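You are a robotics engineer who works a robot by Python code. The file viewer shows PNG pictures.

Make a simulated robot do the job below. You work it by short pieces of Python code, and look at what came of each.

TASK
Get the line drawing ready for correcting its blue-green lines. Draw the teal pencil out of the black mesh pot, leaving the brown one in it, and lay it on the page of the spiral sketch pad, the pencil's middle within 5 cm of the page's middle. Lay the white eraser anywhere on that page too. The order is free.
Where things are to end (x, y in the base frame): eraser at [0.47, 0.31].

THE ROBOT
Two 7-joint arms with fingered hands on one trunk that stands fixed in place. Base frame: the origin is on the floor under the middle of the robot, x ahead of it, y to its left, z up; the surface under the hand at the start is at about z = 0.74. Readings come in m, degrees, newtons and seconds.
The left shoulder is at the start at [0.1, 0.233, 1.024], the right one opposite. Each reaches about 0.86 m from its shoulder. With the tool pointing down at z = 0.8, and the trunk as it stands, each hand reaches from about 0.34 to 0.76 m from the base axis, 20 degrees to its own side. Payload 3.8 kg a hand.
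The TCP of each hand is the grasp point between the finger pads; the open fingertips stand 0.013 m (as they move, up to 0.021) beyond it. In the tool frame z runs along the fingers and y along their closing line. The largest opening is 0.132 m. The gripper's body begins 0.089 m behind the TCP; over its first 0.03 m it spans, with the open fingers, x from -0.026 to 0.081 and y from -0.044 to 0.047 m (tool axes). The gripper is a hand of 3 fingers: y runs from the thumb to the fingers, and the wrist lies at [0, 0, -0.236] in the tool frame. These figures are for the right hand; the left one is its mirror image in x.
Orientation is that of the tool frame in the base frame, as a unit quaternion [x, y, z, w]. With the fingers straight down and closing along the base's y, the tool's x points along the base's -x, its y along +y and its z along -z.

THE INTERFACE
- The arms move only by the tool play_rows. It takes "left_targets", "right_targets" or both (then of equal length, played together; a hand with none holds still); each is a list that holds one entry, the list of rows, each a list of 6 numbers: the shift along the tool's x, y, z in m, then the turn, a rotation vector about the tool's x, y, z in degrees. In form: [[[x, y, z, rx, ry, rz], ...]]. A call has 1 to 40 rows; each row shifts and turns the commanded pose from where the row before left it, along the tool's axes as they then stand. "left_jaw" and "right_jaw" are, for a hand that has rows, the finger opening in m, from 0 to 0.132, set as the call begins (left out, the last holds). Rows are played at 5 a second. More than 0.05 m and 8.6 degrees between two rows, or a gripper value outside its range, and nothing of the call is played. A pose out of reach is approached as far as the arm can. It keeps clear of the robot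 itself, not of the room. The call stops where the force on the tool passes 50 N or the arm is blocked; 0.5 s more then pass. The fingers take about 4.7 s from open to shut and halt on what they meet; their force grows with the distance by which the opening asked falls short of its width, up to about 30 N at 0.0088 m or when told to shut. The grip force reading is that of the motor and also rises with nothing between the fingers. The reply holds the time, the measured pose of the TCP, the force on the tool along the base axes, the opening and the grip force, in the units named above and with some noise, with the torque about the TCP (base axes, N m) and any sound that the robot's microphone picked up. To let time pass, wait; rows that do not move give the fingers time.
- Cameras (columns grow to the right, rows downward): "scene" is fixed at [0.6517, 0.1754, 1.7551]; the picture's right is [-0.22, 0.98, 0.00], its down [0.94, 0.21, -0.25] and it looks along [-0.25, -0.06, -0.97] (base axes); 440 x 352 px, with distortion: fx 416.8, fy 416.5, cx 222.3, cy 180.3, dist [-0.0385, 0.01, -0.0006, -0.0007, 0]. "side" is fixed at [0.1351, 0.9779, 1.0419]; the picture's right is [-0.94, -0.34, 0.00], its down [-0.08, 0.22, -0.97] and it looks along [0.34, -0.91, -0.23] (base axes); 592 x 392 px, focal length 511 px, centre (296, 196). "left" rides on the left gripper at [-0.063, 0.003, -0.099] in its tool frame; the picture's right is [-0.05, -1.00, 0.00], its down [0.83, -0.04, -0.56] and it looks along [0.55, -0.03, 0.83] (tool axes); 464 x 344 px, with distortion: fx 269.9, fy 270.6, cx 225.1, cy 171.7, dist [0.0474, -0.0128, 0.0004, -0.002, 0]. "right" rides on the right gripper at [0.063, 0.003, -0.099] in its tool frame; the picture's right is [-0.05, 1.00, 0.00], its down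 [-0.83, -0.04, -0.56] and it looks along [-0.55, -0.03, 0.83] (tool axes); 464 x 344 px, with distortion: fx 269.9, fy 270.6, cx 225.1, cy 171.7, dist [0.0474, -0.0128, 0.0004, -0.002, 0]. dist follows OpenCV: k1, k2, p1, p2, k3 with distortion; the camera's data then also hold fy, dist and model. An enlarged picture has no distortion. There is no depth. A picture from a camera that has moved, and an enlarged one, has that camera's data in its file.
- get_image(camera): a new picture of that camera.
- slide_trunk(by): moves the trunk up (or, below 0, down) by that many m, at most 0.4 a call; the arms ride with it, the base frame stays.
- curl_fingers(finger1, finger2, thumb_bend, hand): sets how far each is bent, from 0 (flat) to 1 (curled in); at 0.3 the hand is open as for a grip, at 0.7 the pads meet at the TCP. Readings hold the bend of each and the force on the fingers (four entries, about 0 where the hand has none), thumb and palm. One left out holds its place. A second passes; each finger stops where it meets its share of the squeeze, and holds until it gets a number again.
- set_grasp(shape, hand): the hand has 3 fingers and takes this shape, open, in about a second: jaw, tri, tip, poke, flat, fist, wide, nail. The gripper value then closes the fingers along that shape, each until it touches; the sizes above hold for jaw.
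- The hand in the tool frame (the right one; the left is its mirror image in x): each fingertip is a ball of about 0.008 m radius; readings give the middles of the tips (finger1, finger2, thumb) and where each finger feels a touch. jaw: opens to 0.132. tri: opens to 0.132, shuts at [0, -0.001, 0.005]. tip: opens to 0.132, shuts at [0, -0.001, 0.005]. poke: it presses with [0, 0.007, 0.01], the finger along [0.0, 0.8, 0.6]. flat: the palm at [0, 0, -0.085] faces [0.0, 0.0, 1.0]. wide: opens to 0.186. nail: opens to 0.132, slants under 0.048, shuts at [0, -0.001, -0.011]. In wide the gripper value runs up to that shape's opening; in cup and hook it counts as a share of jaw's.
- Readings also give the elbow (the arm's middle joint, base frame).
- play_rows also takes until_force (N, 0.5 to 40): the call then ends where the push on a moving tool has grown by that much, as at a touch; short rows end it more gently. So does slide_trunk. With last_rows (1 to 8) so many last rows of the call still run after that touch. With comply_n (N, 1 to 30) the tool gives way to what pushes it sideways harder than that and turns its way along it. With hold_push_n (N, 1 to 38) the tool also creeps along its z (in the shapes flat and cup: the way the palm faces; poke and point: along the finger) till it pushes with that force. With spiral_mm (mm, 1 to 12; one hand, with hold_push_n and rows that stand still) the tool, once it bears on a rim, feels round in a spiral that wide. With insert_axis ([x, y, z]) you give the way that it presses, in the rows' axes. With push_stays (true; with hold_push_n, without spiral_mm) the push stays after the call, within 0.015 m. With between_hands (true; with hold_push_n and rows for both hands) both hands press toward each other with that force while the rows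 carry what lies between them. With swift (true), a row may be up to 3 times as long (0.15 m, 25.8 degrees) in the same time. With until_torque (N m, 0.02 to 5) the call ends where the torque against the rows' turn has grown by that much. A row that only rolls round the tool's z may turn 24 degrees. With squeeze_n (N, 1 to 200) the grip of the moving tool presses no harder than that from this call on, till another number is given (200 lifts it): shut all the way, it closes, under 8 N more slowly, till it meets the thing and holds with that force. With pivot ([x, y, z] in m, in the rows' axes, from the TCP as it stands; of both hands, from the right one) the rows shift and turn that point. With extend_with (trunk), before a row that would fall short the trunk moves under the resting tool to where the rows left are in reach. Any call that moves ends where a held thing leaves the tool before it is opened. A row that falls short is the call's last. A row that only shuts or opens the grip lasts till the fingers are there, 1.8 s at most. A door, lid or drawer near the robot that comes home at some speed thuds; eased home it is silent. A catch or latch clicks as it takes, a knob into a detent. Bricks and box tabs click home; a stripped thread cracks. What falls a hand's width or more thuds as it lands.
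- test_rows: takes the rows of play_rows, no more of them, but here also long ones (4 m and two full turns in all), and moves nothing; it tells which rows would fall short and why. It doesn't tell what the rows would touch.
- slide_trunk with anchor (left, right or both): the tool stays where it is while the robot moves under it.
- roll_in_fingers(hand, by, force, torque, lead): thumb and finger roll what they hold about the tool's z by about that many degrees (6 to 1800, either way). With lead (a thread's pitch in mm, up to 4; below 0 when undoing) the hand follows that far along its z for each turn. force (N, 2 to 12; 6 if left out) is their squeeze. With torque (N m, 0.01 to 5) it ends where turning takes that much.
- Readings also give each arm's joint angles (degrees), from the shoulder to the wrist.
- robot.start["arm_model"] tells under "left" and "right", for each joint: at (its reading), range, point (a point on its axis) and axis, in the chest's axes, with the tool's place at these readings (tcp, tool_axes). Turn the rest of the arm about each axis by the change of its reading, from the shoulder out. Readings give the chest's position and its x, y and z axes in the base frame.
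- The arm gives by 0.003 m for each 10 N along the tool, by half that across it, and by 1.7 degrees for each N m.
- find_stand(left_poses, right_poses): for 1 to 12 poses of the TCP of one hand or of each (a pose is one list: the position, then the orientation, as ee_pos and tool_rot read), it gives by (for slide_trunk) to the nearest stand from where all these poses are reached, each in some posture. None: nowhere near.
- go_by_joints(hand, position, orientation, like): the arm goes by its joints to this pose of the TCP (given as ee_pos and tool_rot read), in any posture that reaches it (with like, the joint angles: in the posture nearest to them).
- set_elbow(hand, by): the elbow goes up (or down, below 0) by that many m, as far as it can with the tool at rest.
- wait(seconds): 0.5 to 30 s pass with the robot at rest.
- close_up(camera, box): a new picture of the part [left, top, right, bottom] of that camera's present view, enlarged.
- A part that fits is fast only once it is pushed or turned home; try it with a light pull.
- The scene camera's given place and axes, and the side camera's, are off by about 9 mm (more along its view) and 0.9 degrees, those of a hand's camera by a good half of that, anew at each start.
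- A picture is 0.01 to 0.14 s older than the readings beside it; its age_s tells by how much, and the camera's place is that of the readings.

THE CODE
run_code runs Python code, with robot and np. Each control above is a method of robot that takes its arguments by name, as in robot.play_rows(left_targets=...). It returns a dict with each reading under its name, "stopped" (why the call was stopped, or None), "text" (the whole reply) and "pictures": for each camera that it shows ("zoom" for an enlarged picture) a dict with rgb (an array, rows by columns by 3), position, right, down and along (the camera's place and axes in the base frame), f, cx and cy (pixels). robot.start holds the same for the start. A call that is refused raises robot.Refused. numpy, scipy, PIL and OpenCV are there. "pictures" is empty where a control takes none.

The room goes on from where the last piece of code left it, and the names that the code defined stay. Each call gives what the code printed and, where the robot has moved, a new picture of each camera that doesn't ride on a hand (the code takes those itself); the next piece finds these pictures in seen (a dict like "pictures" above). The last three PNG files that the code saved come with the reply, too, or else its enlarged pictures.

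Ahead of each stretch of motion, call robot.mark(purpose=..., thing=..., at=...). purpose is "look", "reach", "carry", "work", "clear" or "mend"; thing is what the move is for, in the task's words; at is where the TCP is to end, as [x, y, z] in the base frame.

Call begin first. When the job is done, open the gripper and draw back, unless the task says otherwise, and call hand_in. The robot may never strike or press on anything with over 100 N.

Request:
begin()

```text
The code runs in /workdir/runs/start0.
time_s: 0.0
left_ee_pos: [0.3434, 0.2752, 1.0356]
left_tool_rot: [0.0, 1.0, -0.001, 0.0]
left_contact_force: [0.0, 0.3, 0.8]
left_torque: [-0.02, -0.01, -0.03]
left_width: 0.132
left_grip_force: 0.0
left_shape: jaw
left_bend: [0.3, 0.3, 0.3]
left_finger forces: [0.0, 0.0, 0.0, 0.0, 0.0, 0.0]
left_fingertips: [[-0.0116, 0.0736, 0.005], [0.0119, 0.074, 0.0045], [-0.0007, -0.075, 0.0039]]
left_joint angles: [127.3, 95.7, -47.2, 122.6, -49.8, 115.2, -20.7]
left_elbow: [0.225, 0.51, 1.1284]
right_ee_pos: [0.4382, -0.0277, 0.9922]
right_tool_rot: [-0.001, 1.0, 0.0, 0.0]
right_contact_force: [0.2, 0.1, -0.2]
right_torque: [0.0, 0.0, 0.01]
right_width: 0.132
right_grip_force: 0.0
right_shape: jaw
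right_bend: [0.3, 0.3, 0.3]
right_finger forces: [0.0, 0.0, 0.0, 0.1, 0.0, 0.0]
right_fingertips: [[0.0126, 0.0738, 0.0051], [-0.0129, 0.0736, 0.0042], [0.0, -0.0749, 0.004]]
right_joint angles: [127.2, 43.6, -50.8, 99.4, 106.2, -115.2, 0.0]
right_elbow: [0.4066, -0.29, 1.0937]
trunk travel left (down, up): [-0.315, 0.166]
chest position: [0.0539, 0.0004, 1.0159]
chest axes: [[0.852, -0.0002, -0.5236], [0.0002, 1.0, 0.0], [0.5236, -0.0001, 0.852]]
at 0 s; pictures: scene, side
```

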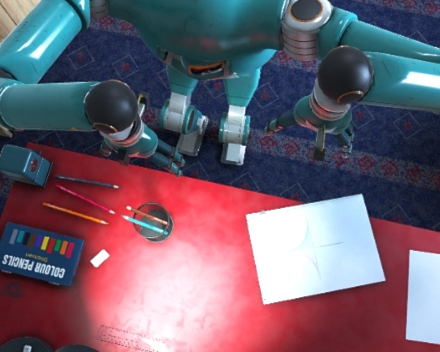

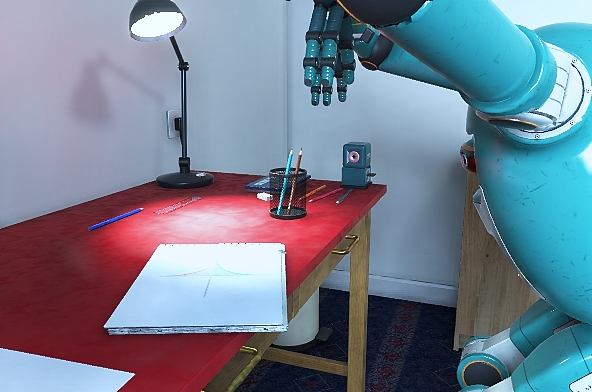

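```python
from PIL import Image
import cv2
print(robot.start.keys())
print(robot.start['arm_model'])
def save(p,name):
    Image.fromarray(np.asarray(p['rgb']).astype(np.uint8)).save(name)
def meta(p): return {k:v for k,v in p.items() if k!='rgb'}
z1=robot.close_up(camera='scene',box=[80,180,190,268+8])['pictures']['zoom']; save(z1,'z1.png'); print(meta(z1),z1['rgb'].shape)
z2=robot.close_up(camera='side',box=[230,135,350,230])['pictures']['zoom']; save(z2,'z2.png'); print(meta(z2),z2['rgb'].shape)
z3=robot.close_up(camera='scene',box=[230,180,400,316])['pictures']['zoom']; save(z3,'z3.png'); print(meta(z3),z3['rgb'].shape)
for k,p in robot.start['pictures'].items(): print(k,meta(p))
```

```text
dict_keys(['stopped', 'text', 'time_s', 'left_ee_pos', 'left_tool_rot', 'left_contact_force', 'left_torque', 'left_width', 'left_grip_force', 'left_shape', 'left_bend', 'left_finger forces', 'left_fingertips', 'left_joint angles', 'left_elbow', 'right_ee_pos', 'right_tool_rot', 'right_contact_force', 'right_torque', 'right_width', 'right_grip_force', 'right_shape', 'right_bend', 'right_finger forces', 'right_fingertips', 'right_joint angles', 'right_elbow', 'trunk travel left (down, up)', 'chest position', 'chest axes', 'pictures', 'arm_model'])
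{'left': {'at': [127.31, 95.67, -47.23, 122.62, -49.79, 115.16, -20.66], 'range': [[-66.0, 170.0], [-23.0, 147.0], [-147.0, 147.0], [2.0, 144.0], [-164.0, 164.0], [-115.0, 115.0], [-172.0, 172.0]], 'point': [[0.02, 0.1739, 0.0], [0.0362, 0.2332, 0.0313], [0.0516, 0.3203, 0.0705], [0.0922, 0.5108, 0.1882], [0.1034, 0.4458, 0.263], [0.1134, 0.2746, 0.3704], [0.1422, 0.2745, 0.3236]], 'axis': [[0.0, -0.9553, -0.2955], [-0.6062, -0.235, 0.7598], [-0.1588, -0.9003, -0.4052], [0.9742, -0.0762, -0.2124], [-0.0495, 0.8462, -0.5306], [0.7971, 0.3536, 0.4896], [-0.5237, 0.0011, 0.8519]], 'slides': [False, False, False, False, False, False, False], 'tcp': [0.2372, 0.2743, 0.1691], 'tool_axes': [[-0.8519, -0.0008, -0.5237], [-0.0001, 1.0, -0.0013], [0.5237, -0.0011, -0.8519]]}, 'right': {'at': [127.21, 43.64, -50.82, 99.41, 106.19, -115.17, -0.02], 'range': [[-66.0, 170.0], [-23.0, 147.0], [-147.0, 147.0], [2.0, 144.0], [-164.0, 164.0], [-115.0, 115.0], [-172.0, 172.0]], 'point': [[0.02, -0.1739, 0.0], [0.0362, -0.2332, 0.0313], [0.1052, -0.2589, 0.094], [0.263, -0.293, 0.2545], [0.2621, -0.2104, 0.3103], [0.2171, -0.0272, 0.3837], [0.2459, -0.0272, 0.3368]], 'axis': [[0.0, -0.9553, 0.2955], [0.6048, -0.2354, -0.7608], [0.713, -0.2656, 0.6489], [-0.6929, -0.4082, 0.5943], [-0.2222, 0.9051, 0.3627], [0.8519, -0.0007, 0.5236], [0.5236, 0.0001, -0.8519]], 'slides': [False, False, False, False, False, False, False], 'tcp': [0.3409, -0.0272, 0.1823], 'tool_axes': [[-0.8519, 0.0003, -0.5236], [0.0002, 1.0, 0.0002], [0.5236, 0.0001, -0.8519]]}}
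{'position': array([0.6517, 0.1754, 1.7551]), 'right': array([-0.2179,  0.976 ,  0.    ]), 'down': array([ 0.9439,  0.2107, -0.2542]), 'along': array([-0.2481, -0.0554, -0.9672]), 'f': 1510.7, 'cx': 537.9, 'cy': 1.1, 'age_s': 0.061} (351, 440, 3)
{'position': array([0.1351, 0.9779, 1.0419]), 'right': array([-0.9388, -0.3444,  0.    ]), 'down': array([-0.0796,  0.217 , -0.9729]), 'along': array([ 0.3351, -0.9134, -0.2312]), 'f': 2109.5, 'cx': 320.8, 'cy': 251.7, 'age_s': 0.097} (392, 592, 3)
{'position': array([0.6517, 0.1754, 1.7551]), 'right': array([-0.2179,  0.976 ,  0.    ]), 'down': array([ 0.9439,  0.2107, -0.2542]), 'along': array([-0.2481, -0.0554, -0.9672]), 'f': 1060.9, 'cx': -18.8, 'cy': 0.8, 'age_s': 0.061} (351, 440, 3)
scene {'position': array([0.6517, 0.1754, 1.7551]), 'right': array([-0.2179,  0.976 ,  0.    ]), 'down': array([ 0.9439,  0.2107, -0.2542]), 'along': array([-0.2481, -0.0554, -0.9672]), 'f': 416.8, 'cx': 222.3, 'cy': 180.3, 'fy': 416.5, 'dist': array([-0.0385,  0.01  , -0.0006, -0.0007,  0.    ]), 'model': 'radial', 'age_s': 0.061}
right {'position': array([ 0.3761, -0.0241,  1.0918]), 'right': array([0.0524, 0.9986, 0.0018]), 'down': array([ 0.8305, -0.0446,  0.5553]), 'along': array([ 0.5547, -0.0277, -0.8316]), 'f': 269.9, 'cx': 225.1, 'cy': 171.7, 'fy': 270.6, 'dist': array([ 0.0474, -0.0128,  0.0004, -0.002 ,  0.    ]), 'model': 'radial', 'age_s': 0.025}
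left {'position': array([0.4064, 0.2777, 1.1338]), 'right': array([ 0.0536, -0.9985,  0.0017]), 'down': array([-0.8313, -0.0437,  0.5541]), 'along': array([-0.5533, -0.0311, -0.8324]), 'f': 269.9, 'cx': 225.1, 'cy': 171.7, 'fy': 270.6, 'dist': array([ 0.0474, -0.0128,  0.0004, -0.002 ,  0.    ]), 'model': 'radial', 'age_s': 0.035}
side {'position': array([0.1351, 0.9779, 1.0419]), 'right': array([-0.9388, -0.3444,  0.    ]), 'down': array([-0.0796,  0.217 , -0.9729]), 'along': array([ 0.3351, -0.9134, -0.2312]), 'f': 511.2, 'cx': 296.0, 'cy': 196.0, 'age_s': 0.097}
at 0 s; pictures: z1.png, z2.png, z3.png
```

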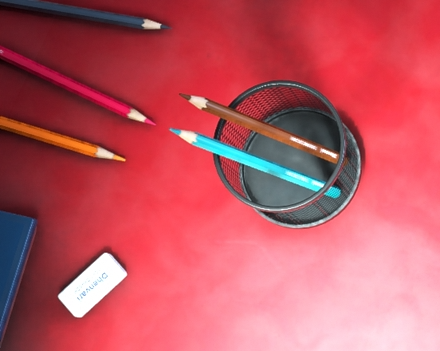

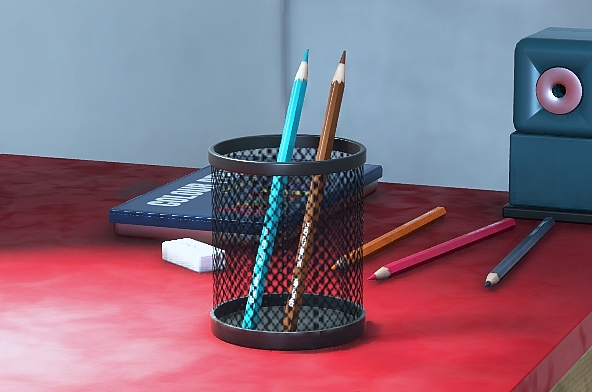

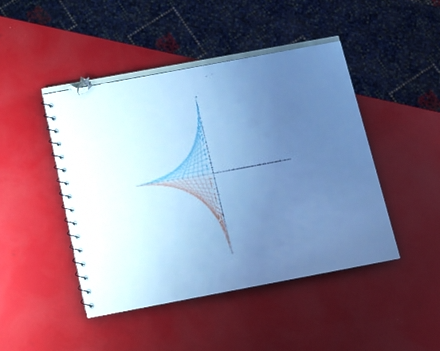

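```python
r0=robot.get_image(camera='right')['pictures']['right']; save(r0,'r0.png')
l0=robot.get_image(camera='left')['pictures']['left']; save(l0,'l0.png')
print(meta(r0))
```

```text
{'position': array([ 0.3761, -0.0241,  1.0918]), 'right': array([0.0524, 0.9986, 0.0018]), 'down': array([ 0.8305, -0.0446,  0.5553]), 'along': array([ 0.5547, -0.0277, -0.8316]), 'f': 269.9, 'cx': 225.1, 'cy': 171.7, 'fy': 270.6, 'dist': array([ 0.0474, -0.0128,  0.0004, -0.002 ,  0.    ]), 'model': 'radial', 'age_s': 0.025}
at 0 s; pictures: r0.png, l0.png
```

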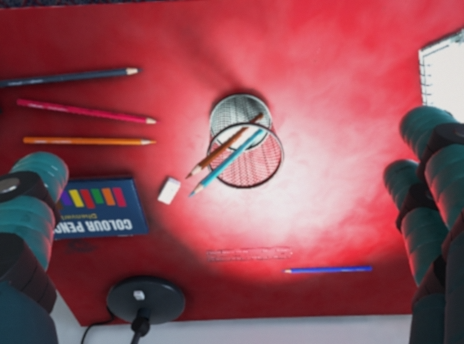

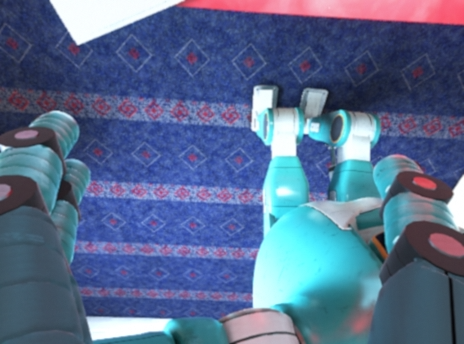

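```python
z4=robot.close_up(camera='right',box=[150,90,300,210])['pictures']['zoom']; save(z4,'z4.png'); print(meta(z4),z4['rgb'].shape)
z5=robot.close_up(camera='side',box=[95,225,305,345])['pictures']['zoom']; save(z5,'z5.png'); print(meta(z5),z5['rgb'].shape)
def ray(p,u,v):
    if 'dist' in p:
        K=np.array([[p['f'],0,p['cx']],[0,p.get('fy',p['f']),p['cy']],[0,0,1]])
        x,y=cv2.undistortPoints(np.array([[[u,v]]],float),K,np.array(p['dist']))[0,0]
    else:
        x=(u-p['cx'])/p['f']; y=(v-p['cy'])/p['f']
    d=np.array(p['along'])+x*np.array(p['right'])+y*np.array(p['down'])
    return np.array(p['position']),d/np.linalg.norm(d)
def onz(p,u,v,z):
    o,d=ray(p,u,v); return o+d*(z-o[2])/d[2]
def tri(*rs):
    A=np.zeros((3,3));b=np.zeros(3)
    for o,d in rs:
        M=np.eye(3)-np.outer(d,d);A+=M;b+=M@o
    x=np.linalg.solve(A,b)
    return x,[round(float(np.linalg.norm(np.cross(x-o,d))),4) for o,d in rs]
def proj(p,X):
    X=np.asarray(X,float)-np.array(p['position'])
    x=X@np.array(p['right']);y=X@np.array(p['down']);z=X@np.array(p['along'])
    if 'dist' in p:
        K=np.array([[p['f'],0,p['cx']],[0,p.get('fy',p['f']),p['cy']],[0,0,1]])
        return cv2.projectPoints(np.array([[x,y,z]]),np.zeros(3),np.zeros(3),K,np.array(p['dist']))[0][0,0]
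    return np.array([p['cx']+p['f']*x/z,p['cy']+p['f']*y/z])
np.set_printoptions(precision=4,suppress=True)
```

```text
{'position': array([ 0.3761, -0.0241,  1.0918]), 'right': array([0.0524, 0.9986, 0.0018]), 'down': array([ 0.8305, -0.0446,  0.5553]), 'along': array([ 0.5547, -0.0277, -0.8316]), 'f': 787.3, 'cx': 231.9, 'cy': 236.7, 'age_s': 0.025} (348, 464, 3)
{'position': array([0.1351, 0.9779, 1.0419]), 'right': array([-0.9388, -0.3444,  0.    ]), 'down': array([-0.0796,  0.217 , -0.9729]), 'along': array([ 0.3351, -0.9134, -0.2312]), 'f': 1441.2, 'cx': 566.6, 'cy': -54.9, 'age_s': 0.097} (392, 592, 3)
at 0 s; pictures: z4.png, z5.png
```

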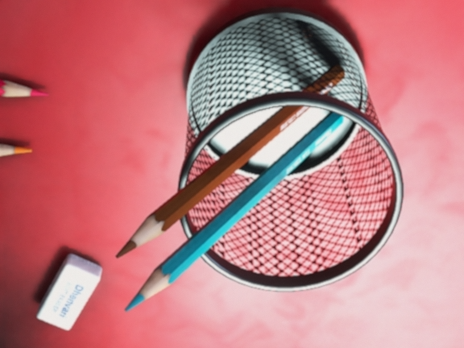

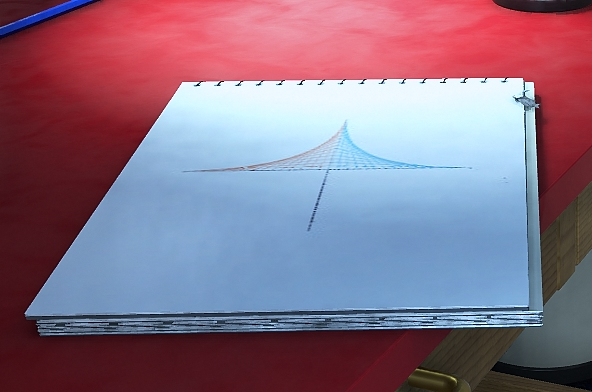

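```python
obs={
'teal_tip':[(z1,169,129),(z2,308,48),(z4,125,310)],
'brown_tip':[(z1,179,94),(z2,345,50),(z4,116,257)],
'teal_bot':[(z1,339,195),(z2,247,330),(z4,344,117)],
'brown_bot':[(z1,338,159),(z2,288,332),(z4,342,71)],
'pink':[(z1,156,125),(z2,367,279),(z4,48,93)],
'orange':[(z1,126,160),(z2,331,268),(z4,32,150)],
'dark':[(z1,169,27),(z2,486,286),(r0,141,70)],
'pad1':[(z3,42,93),(z5,523,78)],
'pad2':[(z3,340,42),(z5,528,307)],
'pad3':[(z3,399,258),(z5,25,314)],
'pad4':[(z3,87,318),(z5,182,82)],
'er1':[(z1,106,252),(z4,68,263)],
'er2':[(z1,127,273),(z4,100,277)],
'er3':[(z1,78,318),(z4,69,330)],
'er4':[(z1,57,295),(z4,37,317)],
}
for k,o in obs.items():
    print(k,*tri(*[ray(*a) for a in o]))
    if len(o)==3:
        print('    ',[tri(ray(*o[i]),ray(*o[j]))[0] for i,j in [(0,1),(0,2),(1,2)]])
a=robot.close_up(camera='scene',box=[85,245,120,273])['pictures']['zoom']; save(a,'a.png')
b=robot.close_up(camera='side',box=[250,182,286,206])['pictures']['zoom']; save(b,'b.png')
c=robot.close_up(camera='right',box=[145,172,193,208])['pictures']['zoom']; save(c,'c.png')
for q in (a,b,c): print(meta(q))
```

```text
teal_tip [ 0.54   -0.0703  0.8854] [0.0108, 0.0123, 0.0023]
     [array([ 0.5397, -0.0725,  0.8842]), array([ 0.5494, -0.0703,  0.8754]), array([ 0.5305, -0.0677,  0.8909])]
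brown_tip [ 0.5187 -0.0704  0.885 ] [0.0107, 0.0121, 0.0021]
     [array([ 0.5185, -0.0725,  0.884 ]), array([ 0.5277, -0.0708,  0.8737]), array([ 0.5099, -0.0679,  0.8904])]
teal_bot [0.5403 0.0169 0.7512] [0.0127, 0.0118, 0.0046]
     [array([0.5421, 0.0125, 0.7498]), array([0.5492, 0.0193, 0.733 ]), array([0.531 , 0.0191, 0.7566])]
brown_bot [0.5177 0.0133 0.7517] [0.0123, 0.0103, 0.0067]
     [array([0.5202, 0.0065, 0.7493]), array([0.5248, 0.0152, 0.7368]), array([0.5088, 0.0177, 0.7569])]
pink [ 0.5219 -0.1192  0.7465] [0.0122, 0.0119, 0.0017]
     [array([ 0.5225, -0.1205,  0.7465]), array([ 0.5308, -0.1233,  0.722 ]), array([ 0.5134, -0.1167,  0.7525])]
orange [ 0.5494 -0.132   0.7481] [0.0122, 0.0128, 0.0015]
     [array([ 0.5496, -0.1334,  0.7478]), array([ 0.5592, -0.1353,  0.7279]), array([ 0.5402, -0.1291,  0.7543])]
dark [ 0.4541 -0.1306  0.7452] [0.0122, 0.0112, 0.0013]
     [array([ 0.4548, -0.1308,  0.7455]), array([ 0.4599, -0.138 ,  0.7129]), array([ 0.4473, -0.1296,  0.7502])]
pad1 [0.4624 0.1907 0.753 ] [0.0092, 0.0092]
pad2 [0.3505 0.4629 0.7504] [0.0086, 0.0086]
pad3 [0.5442 0.5413 0.7523] [0.0067, 0.0067]
pad4 [0.6563 0.2709 0.7548] [0.0089, 0.0089]
er1 [ 0.6225 -0.1259  0.741 ] [0.0004, 0.0004]
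er2 [ 0.6328 -0.1091  0.7409] [0.0011, 0.0011]
er3 [ 0.6678 -0.1316  0.7435] [0.0013, 0.0013]
er4 [ 0.6565 -0.1485  0.7445] [0.0007, 0.0007]
{'position': array([0.6517, 0.1754, 1.7551]), 'right': array([-0.2179,  0.976 ,  0.    ]), 'down': array([ 0.9439,  0.2107, -0.2542]), 'along': array([-0.2481, -0.0554, -0.9672]), 'f': 5153.6, 'cx': 1707.8, 'cy': -803.3, 'age_s': 0.061}
{'position': array([0.1351, 0.9779, 1.0419]), 'right': array([-0.9388, -0.3444,  0.    ]), 'down': array([-0.0796,  0.217 , -0.9729]), 'along': array([ 0.3351, -0.9134, -0.2312]), 'f': 8179.5, 'cx': 744.0, 'cy': 228.0, 'age_s': 0.097}
{'position': array([ 0.3761, -0.0241,  1.0918]), 'right': array([0.0524, 0.9986, 0.0018]), 'down': array([ 0.8305, -0.0446,  0.5553]), 'along': array([ 0.5547, -0.0277, -0.8316]), 'f': 2625.5, 'cx': 774.9, 'cy': -3.2, 'age_s': 0.025}
at 0 s; pictures: a.png, b.png, c.png
```

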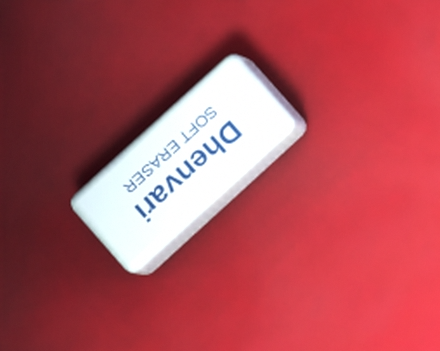

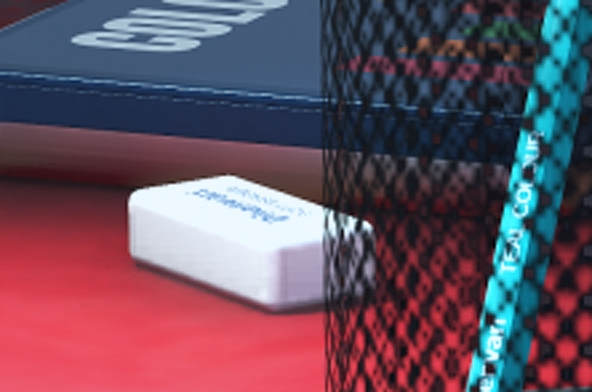

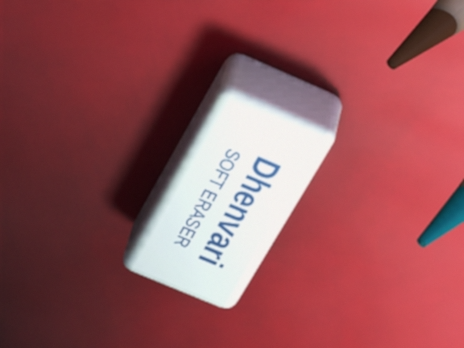

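```python
from scipy.spatial.transform import Rotation as Ro, Slerp
from scipy.optimize import least_squares
AM=robot.start['arm_model']; S=robot.start
def fk(h,q,st=None,full=False):
    st=st or S; m=AM[h]; R=np.eye(3); t=np.zeros(3); pts=[]
    for i in range(7):
        p=np.array(m['point'][i]); ax=np.array(m['axis'][i]); ax=ax/np.linalg.norm(ax)
        pts.append(R@p+t)
        Ri=Ro.from_rotvec(ax*np.radians(q[i]-m['at'][i])).as_matrix()
        t=t+R@(p-Ri@p); R=R@Ri
    C=np.array(st['chest axes']).T; c=np.array(st['chest position'])
    P=C@(R@np.array(m['tcp'])+t)+c; T=C@R@np.array(m['tool_axes']).T
    if full: return P,T,[C@x+c for x in pts]
    return P,T
for h in ('left','right'):
    print(fk(h,S[h+'_joint angles'],full=True))
def ik(h,P,T,q0,st=None,w=0.0005):
    lo,hi=np.array(AM[h]['range']).T
    q0=np.clip(q0,lo+.01,hi-.01)
    def f(q):
        p,t=fk(h,q,st); return np.r_[(p-P)*100,Ro.from_matrix(t@T.T).as_rotvec()*20,(q-q0)*w]
    r=least_squares(f,q0,bounds=(lo,hi)); e=f(r.x)
    return r.x,np.linalg.norm(e[:3])/100,np.degrees(np.linalg.norm(e[3:6])/20)
def frame(z,y):
    z=np.array(z,float);z/=np.linalg.norm(z);y=np.array(y,float);y=y-z*(y@z);y/=np.linalg.norm(y)
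    return np.c_[np.cross(y,z),y,z]
def pose(P,T): return list(map(float,P))+list(map(float,Ro.from_matrix(T).as_quat()))
qL=np.array(S['left_joint angles']);qR=np.array(S['right_joint angles'])
for tilt in (57,45,35):
    t=np.radians(tilt); T=frame([0,-np.sin(t),-np.cos(t)],[1,0,0])
    print('pencil',tilt,ik('left',[.54,-.05,.856],T,qL),ik('left',[.54,-.085,.97],T,qL))
for tilt in (0,5,10,15,20):
    t=np.radians(tilt)
    d=np.array([.56,.83,0]); T=frame(d*np.sin(t)+[0,0,-np.cos(t)],[-.83,.56,0])
    print('R place',tilt,ik('right',[.47,.31,.77],T,qR))
    d=np.array([.84,-.545,0]); T2=frame(d*np.sin(t)+[0,0,-np.cos(t)],[.545,.84,0])
    print('L pick',tilt,ik('left',[.64,-.128,.757],T2,qL))
    print(robot.find_stand(right_poses=[pose([.47,.31,.77],T)])['text'], robot.find_stand(left_poses=[pose([.64,-.128,.757],T2)])['text'])
a=robot.close_up(camera='side',box=[270,0,400,115])['pictures']['zoom']; save(a,'a.png')
```

```text
(array([0.3446, 0.2749, 1.0359]), array([[-1.    , -0.0006,  0.0004],
       [-0.0006,  1.    , -0.0009],
       [-0.0004, -0.0008, -1.    ]]), [array([0.071 , 0.1743, 1.0054]), array([0.1012, 0.2336, 1.0236]), array([0.1348, 0.3207, 1.0489]), array([0.2309, 0.5112, 1.128 ]), array([0.2797, 0.4463, 1.1859]), array([0.3445, 0.2752, 1.2723]), array([0.3445, 0.2751, 1.2173])])
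(array([ 0.4396, -0.0268,  0.9927]), array([[-1.    ,  0.0002, -0.0004],
       [ 0.0003,  1.    , -0.0002],
       [ 0.0004, -0.0002, -1.    ]]), [array([ 0.0709, -0.1735,  1.0054]), array([ 0.1011, -0.2328,  1.0236]), array([ 0.1927, -0.2585,  1.0409]), array([ 0.4112, -0.2925,  1.0949]), array([ 0.4397, -0.2099,  1.143 ]), array([ 0.4397, -0.0267,  1.2291]), array([ 0.4397, -0.0267,  1.1741])])
pencil 57 (array([  88.8219,   50.4021,  -44.6262,   98.1381,  -76.405 ,   55.8751,
       -125.7251]), np.float64(6.786703487845782e-07), np.float64(0.000392220593128192)) (array([ 103.1965,   47.5966,  -43.1616,   94.724 ,  -74.4952,   62.0335,
       -115.0237]), np.float64(6.356129777607288e-07), np.float64(0.00032174858519362144))
pencil 45 (array([  98.8307,   50.368 ,  -51.917 ,   96.8746,  -80.0065,   62.6853,
       -117.6192]), np.float64(6.571479722858868e-07), np.float64(0.00031896699119192314)) (array([ 112.4425,   45.9193,  -49.0097,   90.2913,  -75.8472,   71.0648,
       -110.9067]), np.float64(6.845781553144548e-07), np.float64(0.00027801982481389514))
pencil 35 (array([ 106.2506,   48.0969,  -56.9036,   94.3183,  -82.1658,   69.8948,
       -112.7891]), np.float64(6.759907136997191e-07), np.float64(0.0002733175016670512)) (array([ 119.3961,   42.8177,  -53.4523,   85.2683,  -76.7033,   79.0531,
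       -108.9979]), np.float64(7.746853338683567e-07), np.float64(0.0002712383280334959))
R place 0 (array([135.0969, -22.8324, -89.4647,  10.9183, 107.6887, -81.6609,
       -84.8189]), np.float64(0.014054224145460972), np.float64(4.727605545313814))
L pick 0 (array([126.3562,  -2.1128, -89.3257,  10.9358, -76.6232,  82.125 ,
       -83.5348]), np.float64(0.011210792995051564), np.float64(3.770267021182265))
by: None by: None
R place 5 (array([134.7341, -22.8595, -87.6613,  10.9261, 105.4453, -79.6647,
       -84.7285]), np.float64(0.005453754607261718), np.float64(1.8249903497994986))
L pick 5 (array([126.1971,  -2.156 , -88.7211,  10.9627, -77.5937,  79.9988,
       -83.432 ]), np.float64(0.0026017771402436244), np.float64(0.870414348485587))
by: None by: None
R place 10 (array([129.1166, -15.2085, -72.3156,  28.5916,  84.4659, -79.046 ,
       -75.0922]), np.float64(4.049244208050972e-06), np.float64(0.0012629645365775668))
L pick 10 (array([123.2107,   9.2337, -80.907 ,  35.3913, -89.8873,  76.1723,
       -70.0789]), np.float64(3.2415000922932607e-06), np.float64(0.0009638685884436012))
by: None by: None
R place 15 (array([126.0712,  -7.8193, -73.8182,  44.9654,  80.5784, -75.0799,
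       -65.9763]), np.float64(1.7626684060020488e-06), np.float64(0.0004875647542547748))
L pick 15 (array([121.5136,  15.4524, -80.6111,  48.9567, -94.8473,  71.6787,
       -62.035 ]), np.float64(1.8229452956705041e-06), np.float64(0.00045711845917039654))
by: None by: -0.1
R place 20 (array([124.1118,  -3.0619, -75.0753,  55.5332,  76.4557, -71.0477,
       -59.494 ]), np.float64(1.1816221534099113e-06), np.float64(0.00028155044659991865))
L pick 20 (array([ 119.9418,   19.7727,  -80.4413,   58.6249, -100.2935,   67.7026,
        -55.5749]), np.float64(1.3087535737443674e-06), np.float64(0.0002516995585161493))
by: 0.0 by: -0.1
at 0 s; pictures: scene, side, a.png
```

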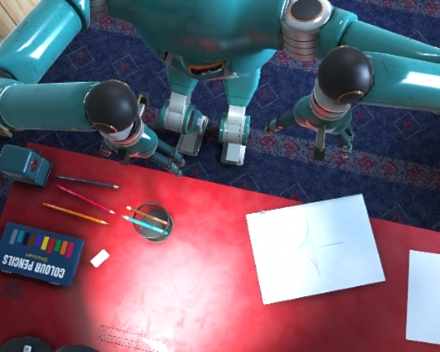

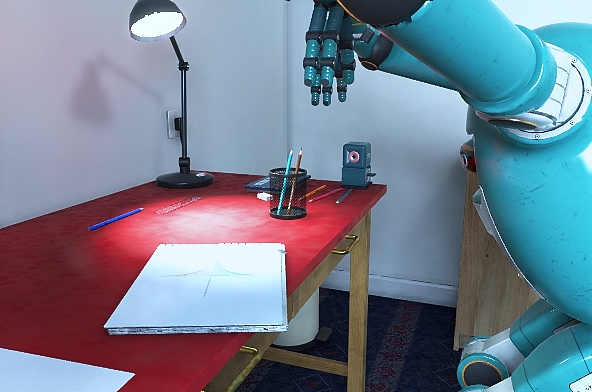

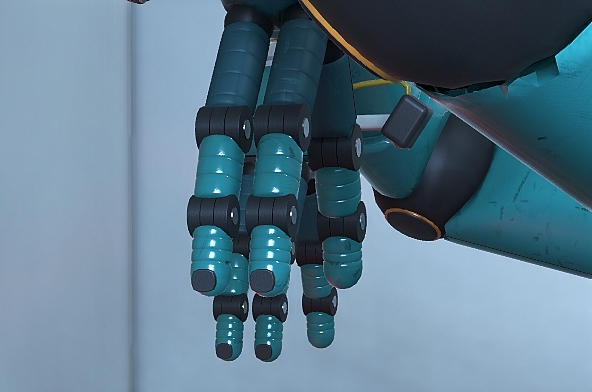

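```python
zs=a
zsl=robot.close_up(camera='scene',box=[260,90,360,170])['pictures']['zoom']
zsr=robot.close_up(camera='scene',box=[95,110,195,190])['pictures']['zoom']
def tips(st,h):
    R=Ro.from_quat(st[h+'_tool_rot']).as_matrix()
    return [np.array(st[h+'_ee_pos'])+R@np.array(t) for t in st[h+'_fingertips']]
def show(p,name,pts=(),s=2):
    im=cv2.resize(np.asarray(p['rgb']).astype(np.uint8),None,fx=s,fy=s,interpolation=cv2.INTER_CUBIC)
    for X in pts:
        u=(proj(p,X)+.5)*s-.5
        if np.all(np.abs(u)<5000): cv2.drawMarker(im,(int(round(u[0])),int(round(u[1]))),(255,255,0),cv2.MARKER_CROSS,10,1)
    Image.fromarray(im).save(name)
al=tips(S,'left')+tips(S,'right')
show(zsl,'a.png',al);show(zsr,'b.png',al);show(zs,'c.png',al)
for p in (zsl,zsr,zs): print([proj(p,x) for x in al])
```

```text
[array([391.1215, 254.886 ]), array([400.2709, 203.5023]), array([ 50.0267, 158.3357]), array([-336.8475,  293.0057]), array([-351.3558,  346.1589]), array([-667.3176,  249.9841])]
[array([1115.0644,  166.944 ]), array([1124.2426,  115.3989]), array([772.8981,  70.0904]), array([384.8085, 205.1834]), array([370.2547, 258.5036]), array([ 53.3003, 162.0267])]
[array([190.4676, 285.6065]), array([250.2753, 284.6241]), array([322.5805, 277.1062]), array([250.7431, 356.2344]), array([207.0427, 353.6798]), array([301.489 , 341.4704])]
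at 0 s; pictures: a.png, b.png, c.png
```

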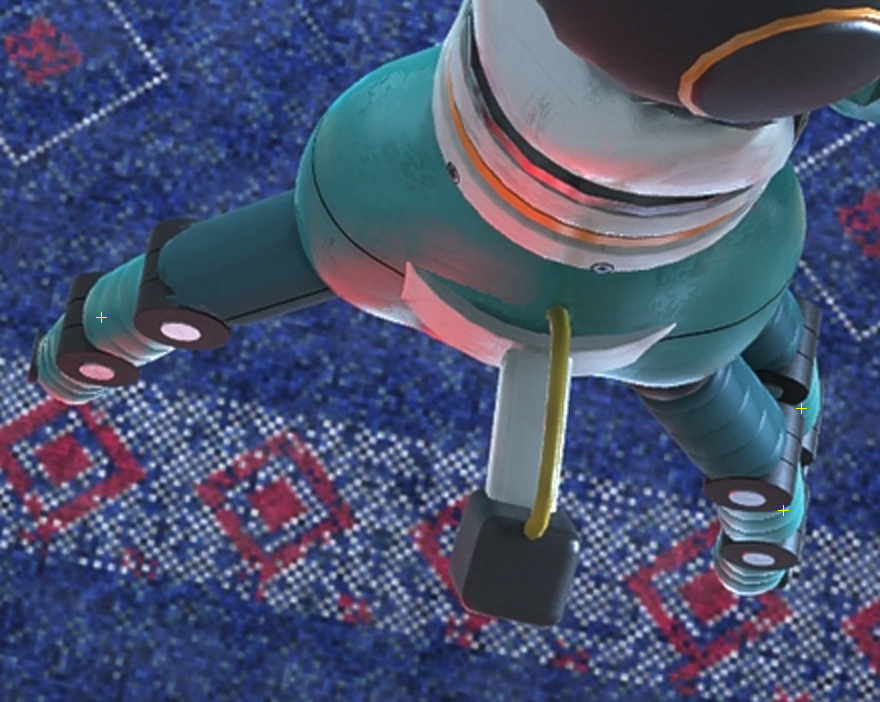

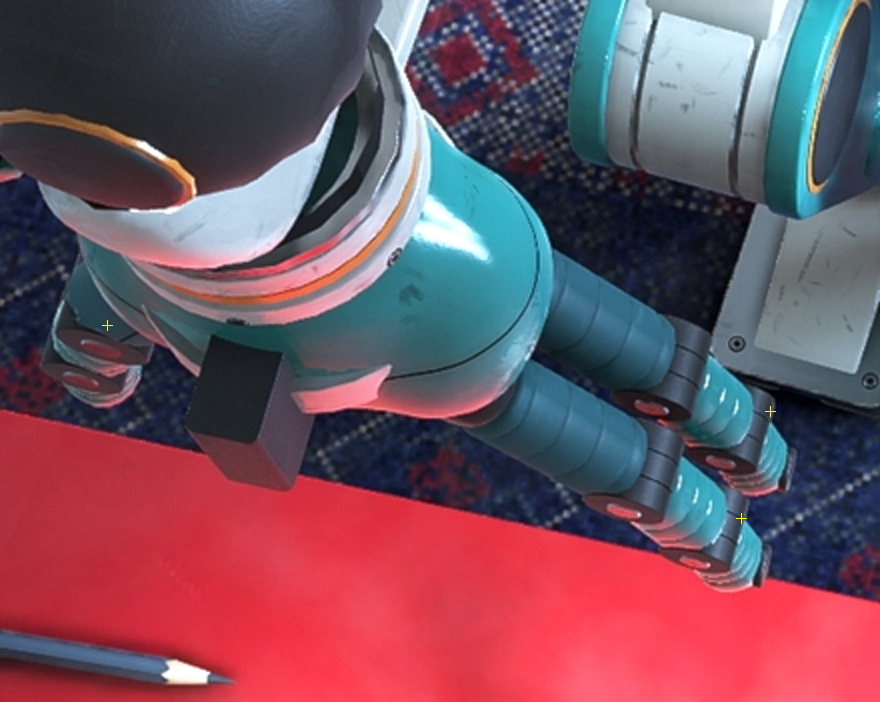

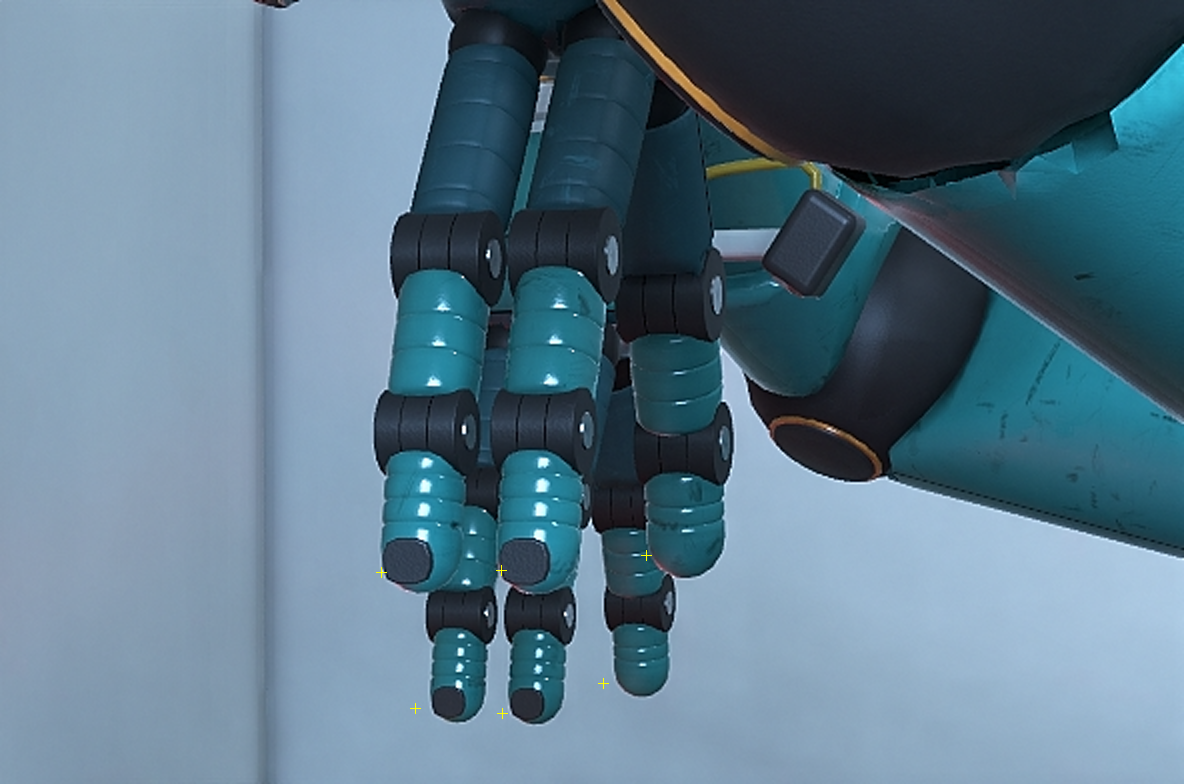

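```python
for p in (z1,z3,zsl,zsr): p['cam']='scene'
for p in (z2,z5,zs): p['cam']='side'
for p in (z4,r0): p['cam']='right'
l0['cam']='left'
def nomtips(h,st=S):
    P=np.array(st[h+'_ee_pos']);R=Ro.from_quat(st[h+'_tool_rot']).as_matrix();s=1 if h=='right' else -1
    return [P+R@np.array(t) for t in ([.012*s,.074,.005],[-.012*s,.074,.005],[0,-.075,.004])]
Lt=nomtips('left');Rt=nomtips('right')
known=[(zsl,374,281,Lt[0]),(zsl,36,185.5,Lt[2]),(zsr,380,232.5,Rt[0]),(zsr,366,279.5,Rt[1]),(zsr,53,189,Rt[2]),
(zs,210.5,276,Lt[0]),(zs,269.5,276.5,Lt[1]),(zs,343,270,Lt[2]),(zs,268.5,348.5,Rt[0]),(zs,229,347.5,Rt[1]),(zs,320.5,334.5,Rt[2])]
obs['pad2'].append((l0,79,44))
cams=['scene','side','left','right']; corr={c:np.zeros(6) for c in cams}
def cor(p,cc=None):
    c=(cc or corr)[p['cam']]; q=dict(p); M=np.c_[p['right'],p['down'],p['along']]
    q['position']=np.array(p['position'])+M@c[:3]; M=M@Ro.from_rotvec(c[3:]).as_matrix()
    q['right'],q['down'],q['along']=M.T; return q
PT={}
def rerr(p,u,v,X,cc):
    q=cor(p,cc);o,d=ray(q,u,v);w=X-o;L=np.linalg.norm(w);e=np.cross(w,d)
    return e/(0.0005+0.0006*L)
def ba():
    global corr
    ks=list(obs); x0=np.r_[np.concatenate([corr[c] for c in cams]),np.concatenate([tri(*[ray(cor(p),u,v) for p,u,v in obs[k]])[0] for k in ks])]
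    def f(x):
        cc={c:x[6*i:6*i+6] for i,c in enumerate(cams)};r=[]
        for c in cams:
            s=1 if c in('scene','side') else .55
            r+=[cc[c][:3]/(s*np.array([.006,.006,.01])),cc[c][3:]/(s*np.radians(.6))]
        for i,k in enumerate(ks):
            for p,u,v in obs[k]: r.append(rerr(p,u,v,x[24+3*i:27+3*i],cc))
        for p,u,v,X in known: r.append(rerr(p,u,v,X,cc)*.7)
        return np.concatenate(r)
    r=least_squares(f,x0,loss='soft_l1',f_scale=2,x_scale=0.01)
    corr={c:r.x[6*i:6*i+6] for i,c in enumerate(cams)}
    for c in cams: print(c,corr[c][:3],np.degrees(corr[c][3:]))
    for i,k in enumerate(ks):
        PT[k]=r.x[24+3*i:27+3*i]; print(k,PT[k],tri(*[ray(cor(p),u,v) for p,u,v in obs[k]])[1])
    print([round(float(np.linalg.norm(rerr(p,u,v,X,corr))),1) for p,u,v,X in known])
ba()
print('rim',tri(ray(cor(z1),279,146),ray(cor(z2),287,150)),'bottom',tri(ray(cor(z1),301,168),ray(cor(z2),288,327)))
```

```text
scene [ 0.0055 -0.0022 -0.0105] [ 0.5968 -0.1192 -0.0371]
side [-0.0003  0.0036 -0.0056] [-0.0912 -0.5431 -0.4291]
left [-0.004  -0.0017 -0.0097] [ 0.1872 -0.3401 -0.0445]
right [-0.0024 -0.0021  0.0128] [ 0.0551 -0.213   0.1864]
teal_tip [ 0.5396 -0.0702  0.8818] [0.0001, 0.0001, 0.0001]
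brown_tip [ 0.5183 -0.0701  0.8822] [0.0002, 0.0002, 0.0001]
teal_bot [0.5401 0.0162 0.7465] [0.0008, 0.0007, 0.0003]
brown_bot [0.5172 0.0139 0.7477] [0.0026, 0.0008, 0.0023]
pink [ 0.5215 -0.1188  0.7439] [0.0001, 0.0002, 0.0002]
orange [ 0.5491 -0.1316  0.745 ] [0.0004, 0.0005, 0.0002]
dark [ 0.4543 -0.1301  0.7443] [0.0011, 0.0005, 0.001]
pad1 [0.4585 0.1963 0.7509] [0.0009, 0.0009]
pad2 [0.3437 0.4705 0.7501] [0.0004, 0.0001, 0.0004]
pad3 [0.5368 0.5516 0.7497] [0.0002, 0.0002]
pad4 [0.6528 0.2787 0.7498] [0.0003, 0.0003]
er1 [ 0.6122 -0.1245  0.7502] [0.0003, 0.0003]
er2 [ 0.6225 -0.1089  0.7494] [0.0009, 0.0009]
er3 [ 0.6577 -0.1315  0.7491] [0.0005, 0.0005]
er4 [ 0.6465 -0.1474  0.7507] [0.0006, 0.0006]
[0.7, 1.2, 0.7, 1.0, 0.9, 0.5, 0.4, 0.2, 0.2, 0.7, 0.4]
rim (array([ 0.5292, -0.0131,  0.8368]), [0.0001, 0.0001]) bottom (array([ 0.5285, -0.0142,  0.7419]), [0.0003, 0.0003])
at 0 s; pictures: none, as the robot has not moved
```

```python
Tdown=frame([0,0,-1],[0,1,0])
def tiltframe(yaw,tilt,flip=False):
    a=np.radians(yaw);t=np.radians(tilt);d=np.array([np.cos(a),np.sin(a),0]);y=np.array([-d[1],d[0],0])
    return frame(d*np.sin(t)+[0,0,-np.cos(t)],-y if flip else y)
for tilt in (8,10,12,15,18,20,25):
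    out=[tilt]
    for flip in (False,True):
        T=tiltframe(56,tilt,flip)
        out.append(robot.find_stand(right_poses=[pose([.47,.31,.766],T),pose([.47,.31,.82],T)],left_poses=[pose([.48,.58,.88],Tdown)]*2)['text'])
    T=tiltframe(-33,tilt)
    out.append(robot.find_stand(left_poses=[pose([.635,-.128,.756],T),pose([.635,-.128,.82],T)],right_poses=[pose([.45,-.4,.92],Tdown)]*2)['text'])
    print(out)
for yaw,tilt,flip in [(-33,0,0),(-33,8,0),(-33,20,1),(-33,-20,0)]:
    print(yaw,tilt,flip,[ik('right',[.635,-.128,.756],tiltframe(yaw,tilt,flip),np.r_[qR[:6],j]) for j in (-100,100)])
for yaw,tilt,flip in [(56,20,0),(56,20,1),(35,22,1)]:
    print(yaw,tilt,flip,[ik('right',[.47,.31,.766],tiltframe(yaw,tilt,flip),np.r_[qR[:6],j]) for j in (-100,100)])
zp=robot.close_up(camera='side',box=[255,140,325,186])['pictures']['zoom'];zp['cam']='side';show(cor(zp),'a.png',[PT['teal_tip'],PT['brown_tip']])
zq=robot.close_up(camera='scene',box=[118,196,178,244])['pictures']['zoom'];zq['cam']='scene';show(cor(zq),'b.png',[PT['teal_tip'],PT['brown_tip'],PT['teal_bot']])
```

```text
[8, 'by: None', 'by: None', 'by: None']
[10, 'by: None', 'by: None', 'by: None']
[12, 'by: None', 'by: None', 'by: None']
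[15, 'by: None', 'by: None', 'by: -0.1']
[18, 'by: 0.0', 'by: 0.0', 'by: -0.1']
[20, 'by: 0.0', 'by: 0.0', 'by: -0.1']
[25, 'by: 0.0', 'by: 0.0', 'by: 0.0']
-33 0 0 [(array([105.6191,  43.8936, -61.0617,  68.679 ,  79.4685, -94.457 ,
       -10.5363]), np.float64(3.012197548799784e-07), np.float64(0.00023164303279054067)), (array([109.008 ,  45.432 , -68.0597,  68.7872,  84.6118, -90.6595,
        -9.9936]), np.float64(8.891966742126885e-07), np.float64(0.0003215979317641799))]
-33 8 0 [(array([102.956 ,  44.1442, -58.49  ,  76.7998,  69.8127, -95.87  ,
        -4.9418]), np.float64(3.562099853903404e-07), np.float64(0.0002625397996451931)), (array([110.5785,  47.4203, -72.5927,  77.0268,  79.5261, -87.7113,
        -2.6857]), np.float64(7.129475276904169e-07), np.float64(0.00026781340370193564))]
-33 20 1 [(array([ 112.9417,   48.4387,  -78.977 ,   86.8133,   69.8491,  -86.0904,
       -171.7282]), np.float64(4.622537291034252e-07), np.float64(0.00016115377000709536)), (array([  89.908 ,   34.6494,  -38.6852,   86.0133,   39.9029, -109.314 ,
        172.    ]), np.float64(5.398365767198086e-07), np.float64(0.0003789538939463359))]
-33 -20 0 [(array([ 110.4126,   35.5782,  -63.568 ,   37.3564,   96.2597, -100.291 ,
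        -30.4456]), np.float64(5.514740970243921e-07), np.float64(0.00021192564099970404)), (array([ 109.7389,   35.2177,  -61.0213,   37.3325,   93.9702, -101.1204,
        -30.372 ]), np.float64(2.6695248428168025e-06), np.float64(0.0008753046650482336))]
56 20 0 [(array([120.6674,  -4.1779, -70.0951,  55.3031,  70.4652, -74.0688,
       -60.5811]), np.float64(6.339781397763252e-07), np.float64(0.00014691429477251922)), (array([125.5373,  -2.7924, -78.3011,  55.4071,  79.5565, -68.8122,
       -59.0833]), np.float64(1.8730753088546396e-06), np.float64(0.0006400565155359868))]
56 20 1 [(array([ 163.0317,  -18.1361, -147.    ,   54.4441,    6.8101,   37.1583,
        -94.3902]), np.float64(2.1192323301662537e-06), np.float64(0.0010721938806783045)), (array([121.458 ,  -3.9148, -71.4304,  55.2926,  71.9506, -73.2244,
       119.7016]), np.float64(7.246704224044377e-07), np.float64(0.00011696014670326506))]
35 22 1 [(array([ 159.9786,   -6.5263, -124.4141,   79.2992,   89.8235,  -27.6542,
       -172.    ]), np.float64(0.020035157344933236), np.float64(14.122691381520612)), (array([122.5911,  -6.5959, -72.9368,  55.7462,  65.102 , -76.6453,
       144.9721]), np.float64(6.510425740646802e-07), np.float64(0.00017401899760908894))]
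at 0 s; pictures: scene, side, a.png, b.png
```

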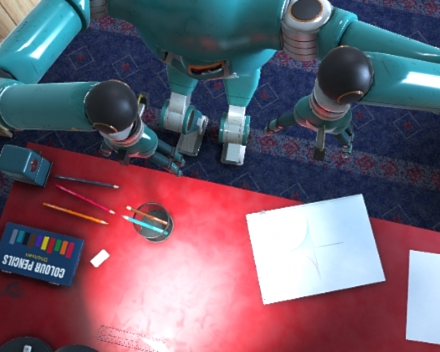

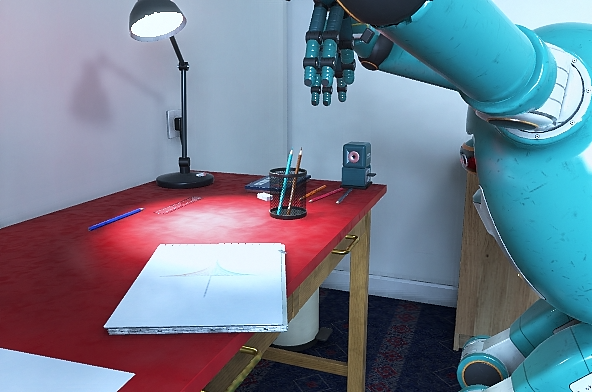

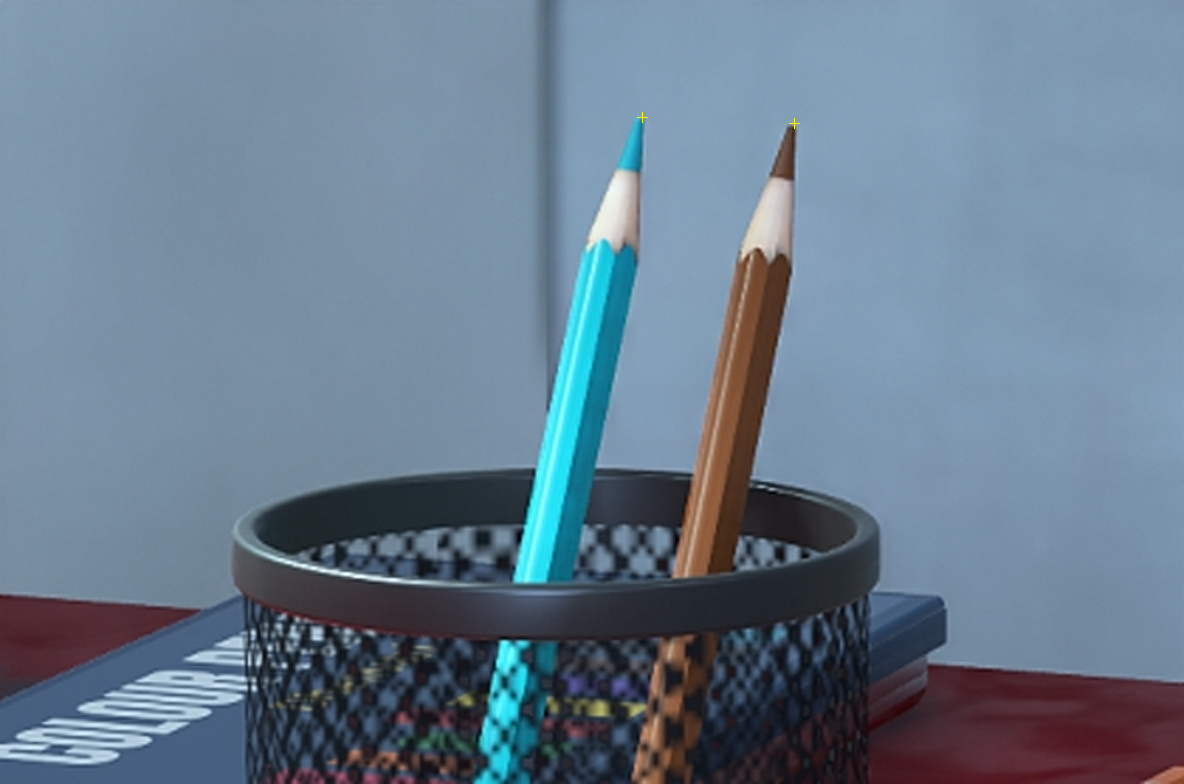

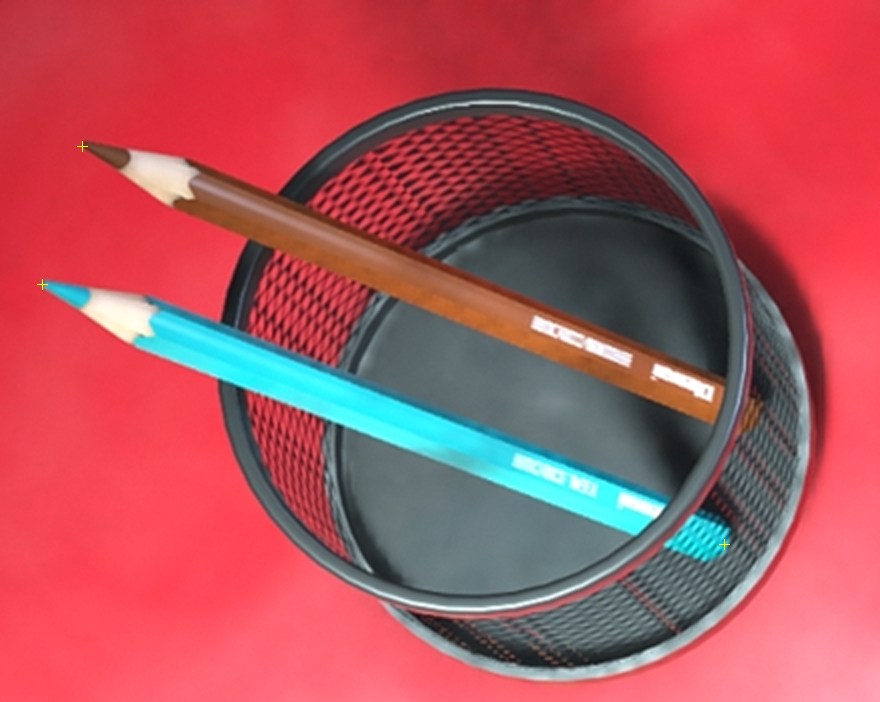

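```python
sc0=robot.get_image(camera='scene')['pictures']['scene'];sc0['cam']='scene'
sd0=robot.get_image(camera='side')['pictures']['side'];sd0['cam']='side'
print('lamp base',onz(cor(sd0),185,179,.75),onz(cor(r0),146,298,.755))
o,d=ray(cor(sd0),157,20)
for L in np.arange(1.0,1.5,.05):
    X=o+d*L; print(round(L,2),X,'rad',round(29/511*L*.92,3),proj(cor(sc0),X),proj(cor(sc0),X-np.array([.976,.218,0])*29/511*L*.92))
show(cor(sc0),'a.png',s=2);show(cor(sd0),'b.png',s=2)
print('box',[onz(cor(sc0),u,v,.755) for u,v in [(84,239),(71,286),(8,222)]])
print('sharpener',[onz(cor(sc0),u,v,.82) for u,v in [(30,148),(25,180)]])
```

```text
lamp base [ 0.9234 -0.2232  0.75  ] [ 0.899  -0.2189  0.755 ]
1.0 [0.7084 0.1711 1.1318] rad 0.052 [207.6691 332.4487] [208.0214 295.1524]
1.05 [0.7372 0.1304 1.1364] rad 0.055 [175.0776 346.8365] [176.1523 306.8669]
1.1 [0.7659 0.0898 1.141 ] rad 0.057 [141.5502 361.5574] [143.4426 318.8317]
1.15 [0.7947 0.0491 1.1457] rad 0.06 [107.0947 376.608 ] [109.9056 331.0409]
1.2 [0.8235 0.0085 1.1503] rad 0.063 [ 71.7148 391.9899] [ 75.5536 343.4903]
1.25 [ 0.8522 -0.0322  1.1549] rad 0.065 [ 35.4049 407.7138] [ 40.3943 356.1802]
1.3 [ 0.881  -0.0728  1.1595] rad 0.068 [ -1.8594 423.8044] [  4.4249 369.1178]
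1.35 [ 0.9097 -0.1134  1.1641] rad 0.07 [-40.1328 440.3082] [-32.3752 382.3206]
1.4 [ 0.9385 -0.1541  1.1687] rad 0.073 [-79.5184 457.303 ] [-70.0557 395.8221]
1.45 [ 0.9672 -0.1947  1.1733] rad 0.076 [-120.1911  474.9116] [-108.7097  409.6783]
box [array([ 0.5994, -0.1774,  0.755 ]), array([ 0.713 , -0.1742,  0.755 ]), array([ 0.6015, -0.3749,  0.755 ])]
sharpener [array([ 0.4213, -0.3501,  0.82  ]), array([ 0.5003, -0.3345,  0.82  ])]
at 0 s; pictures: a.png, b.png
```

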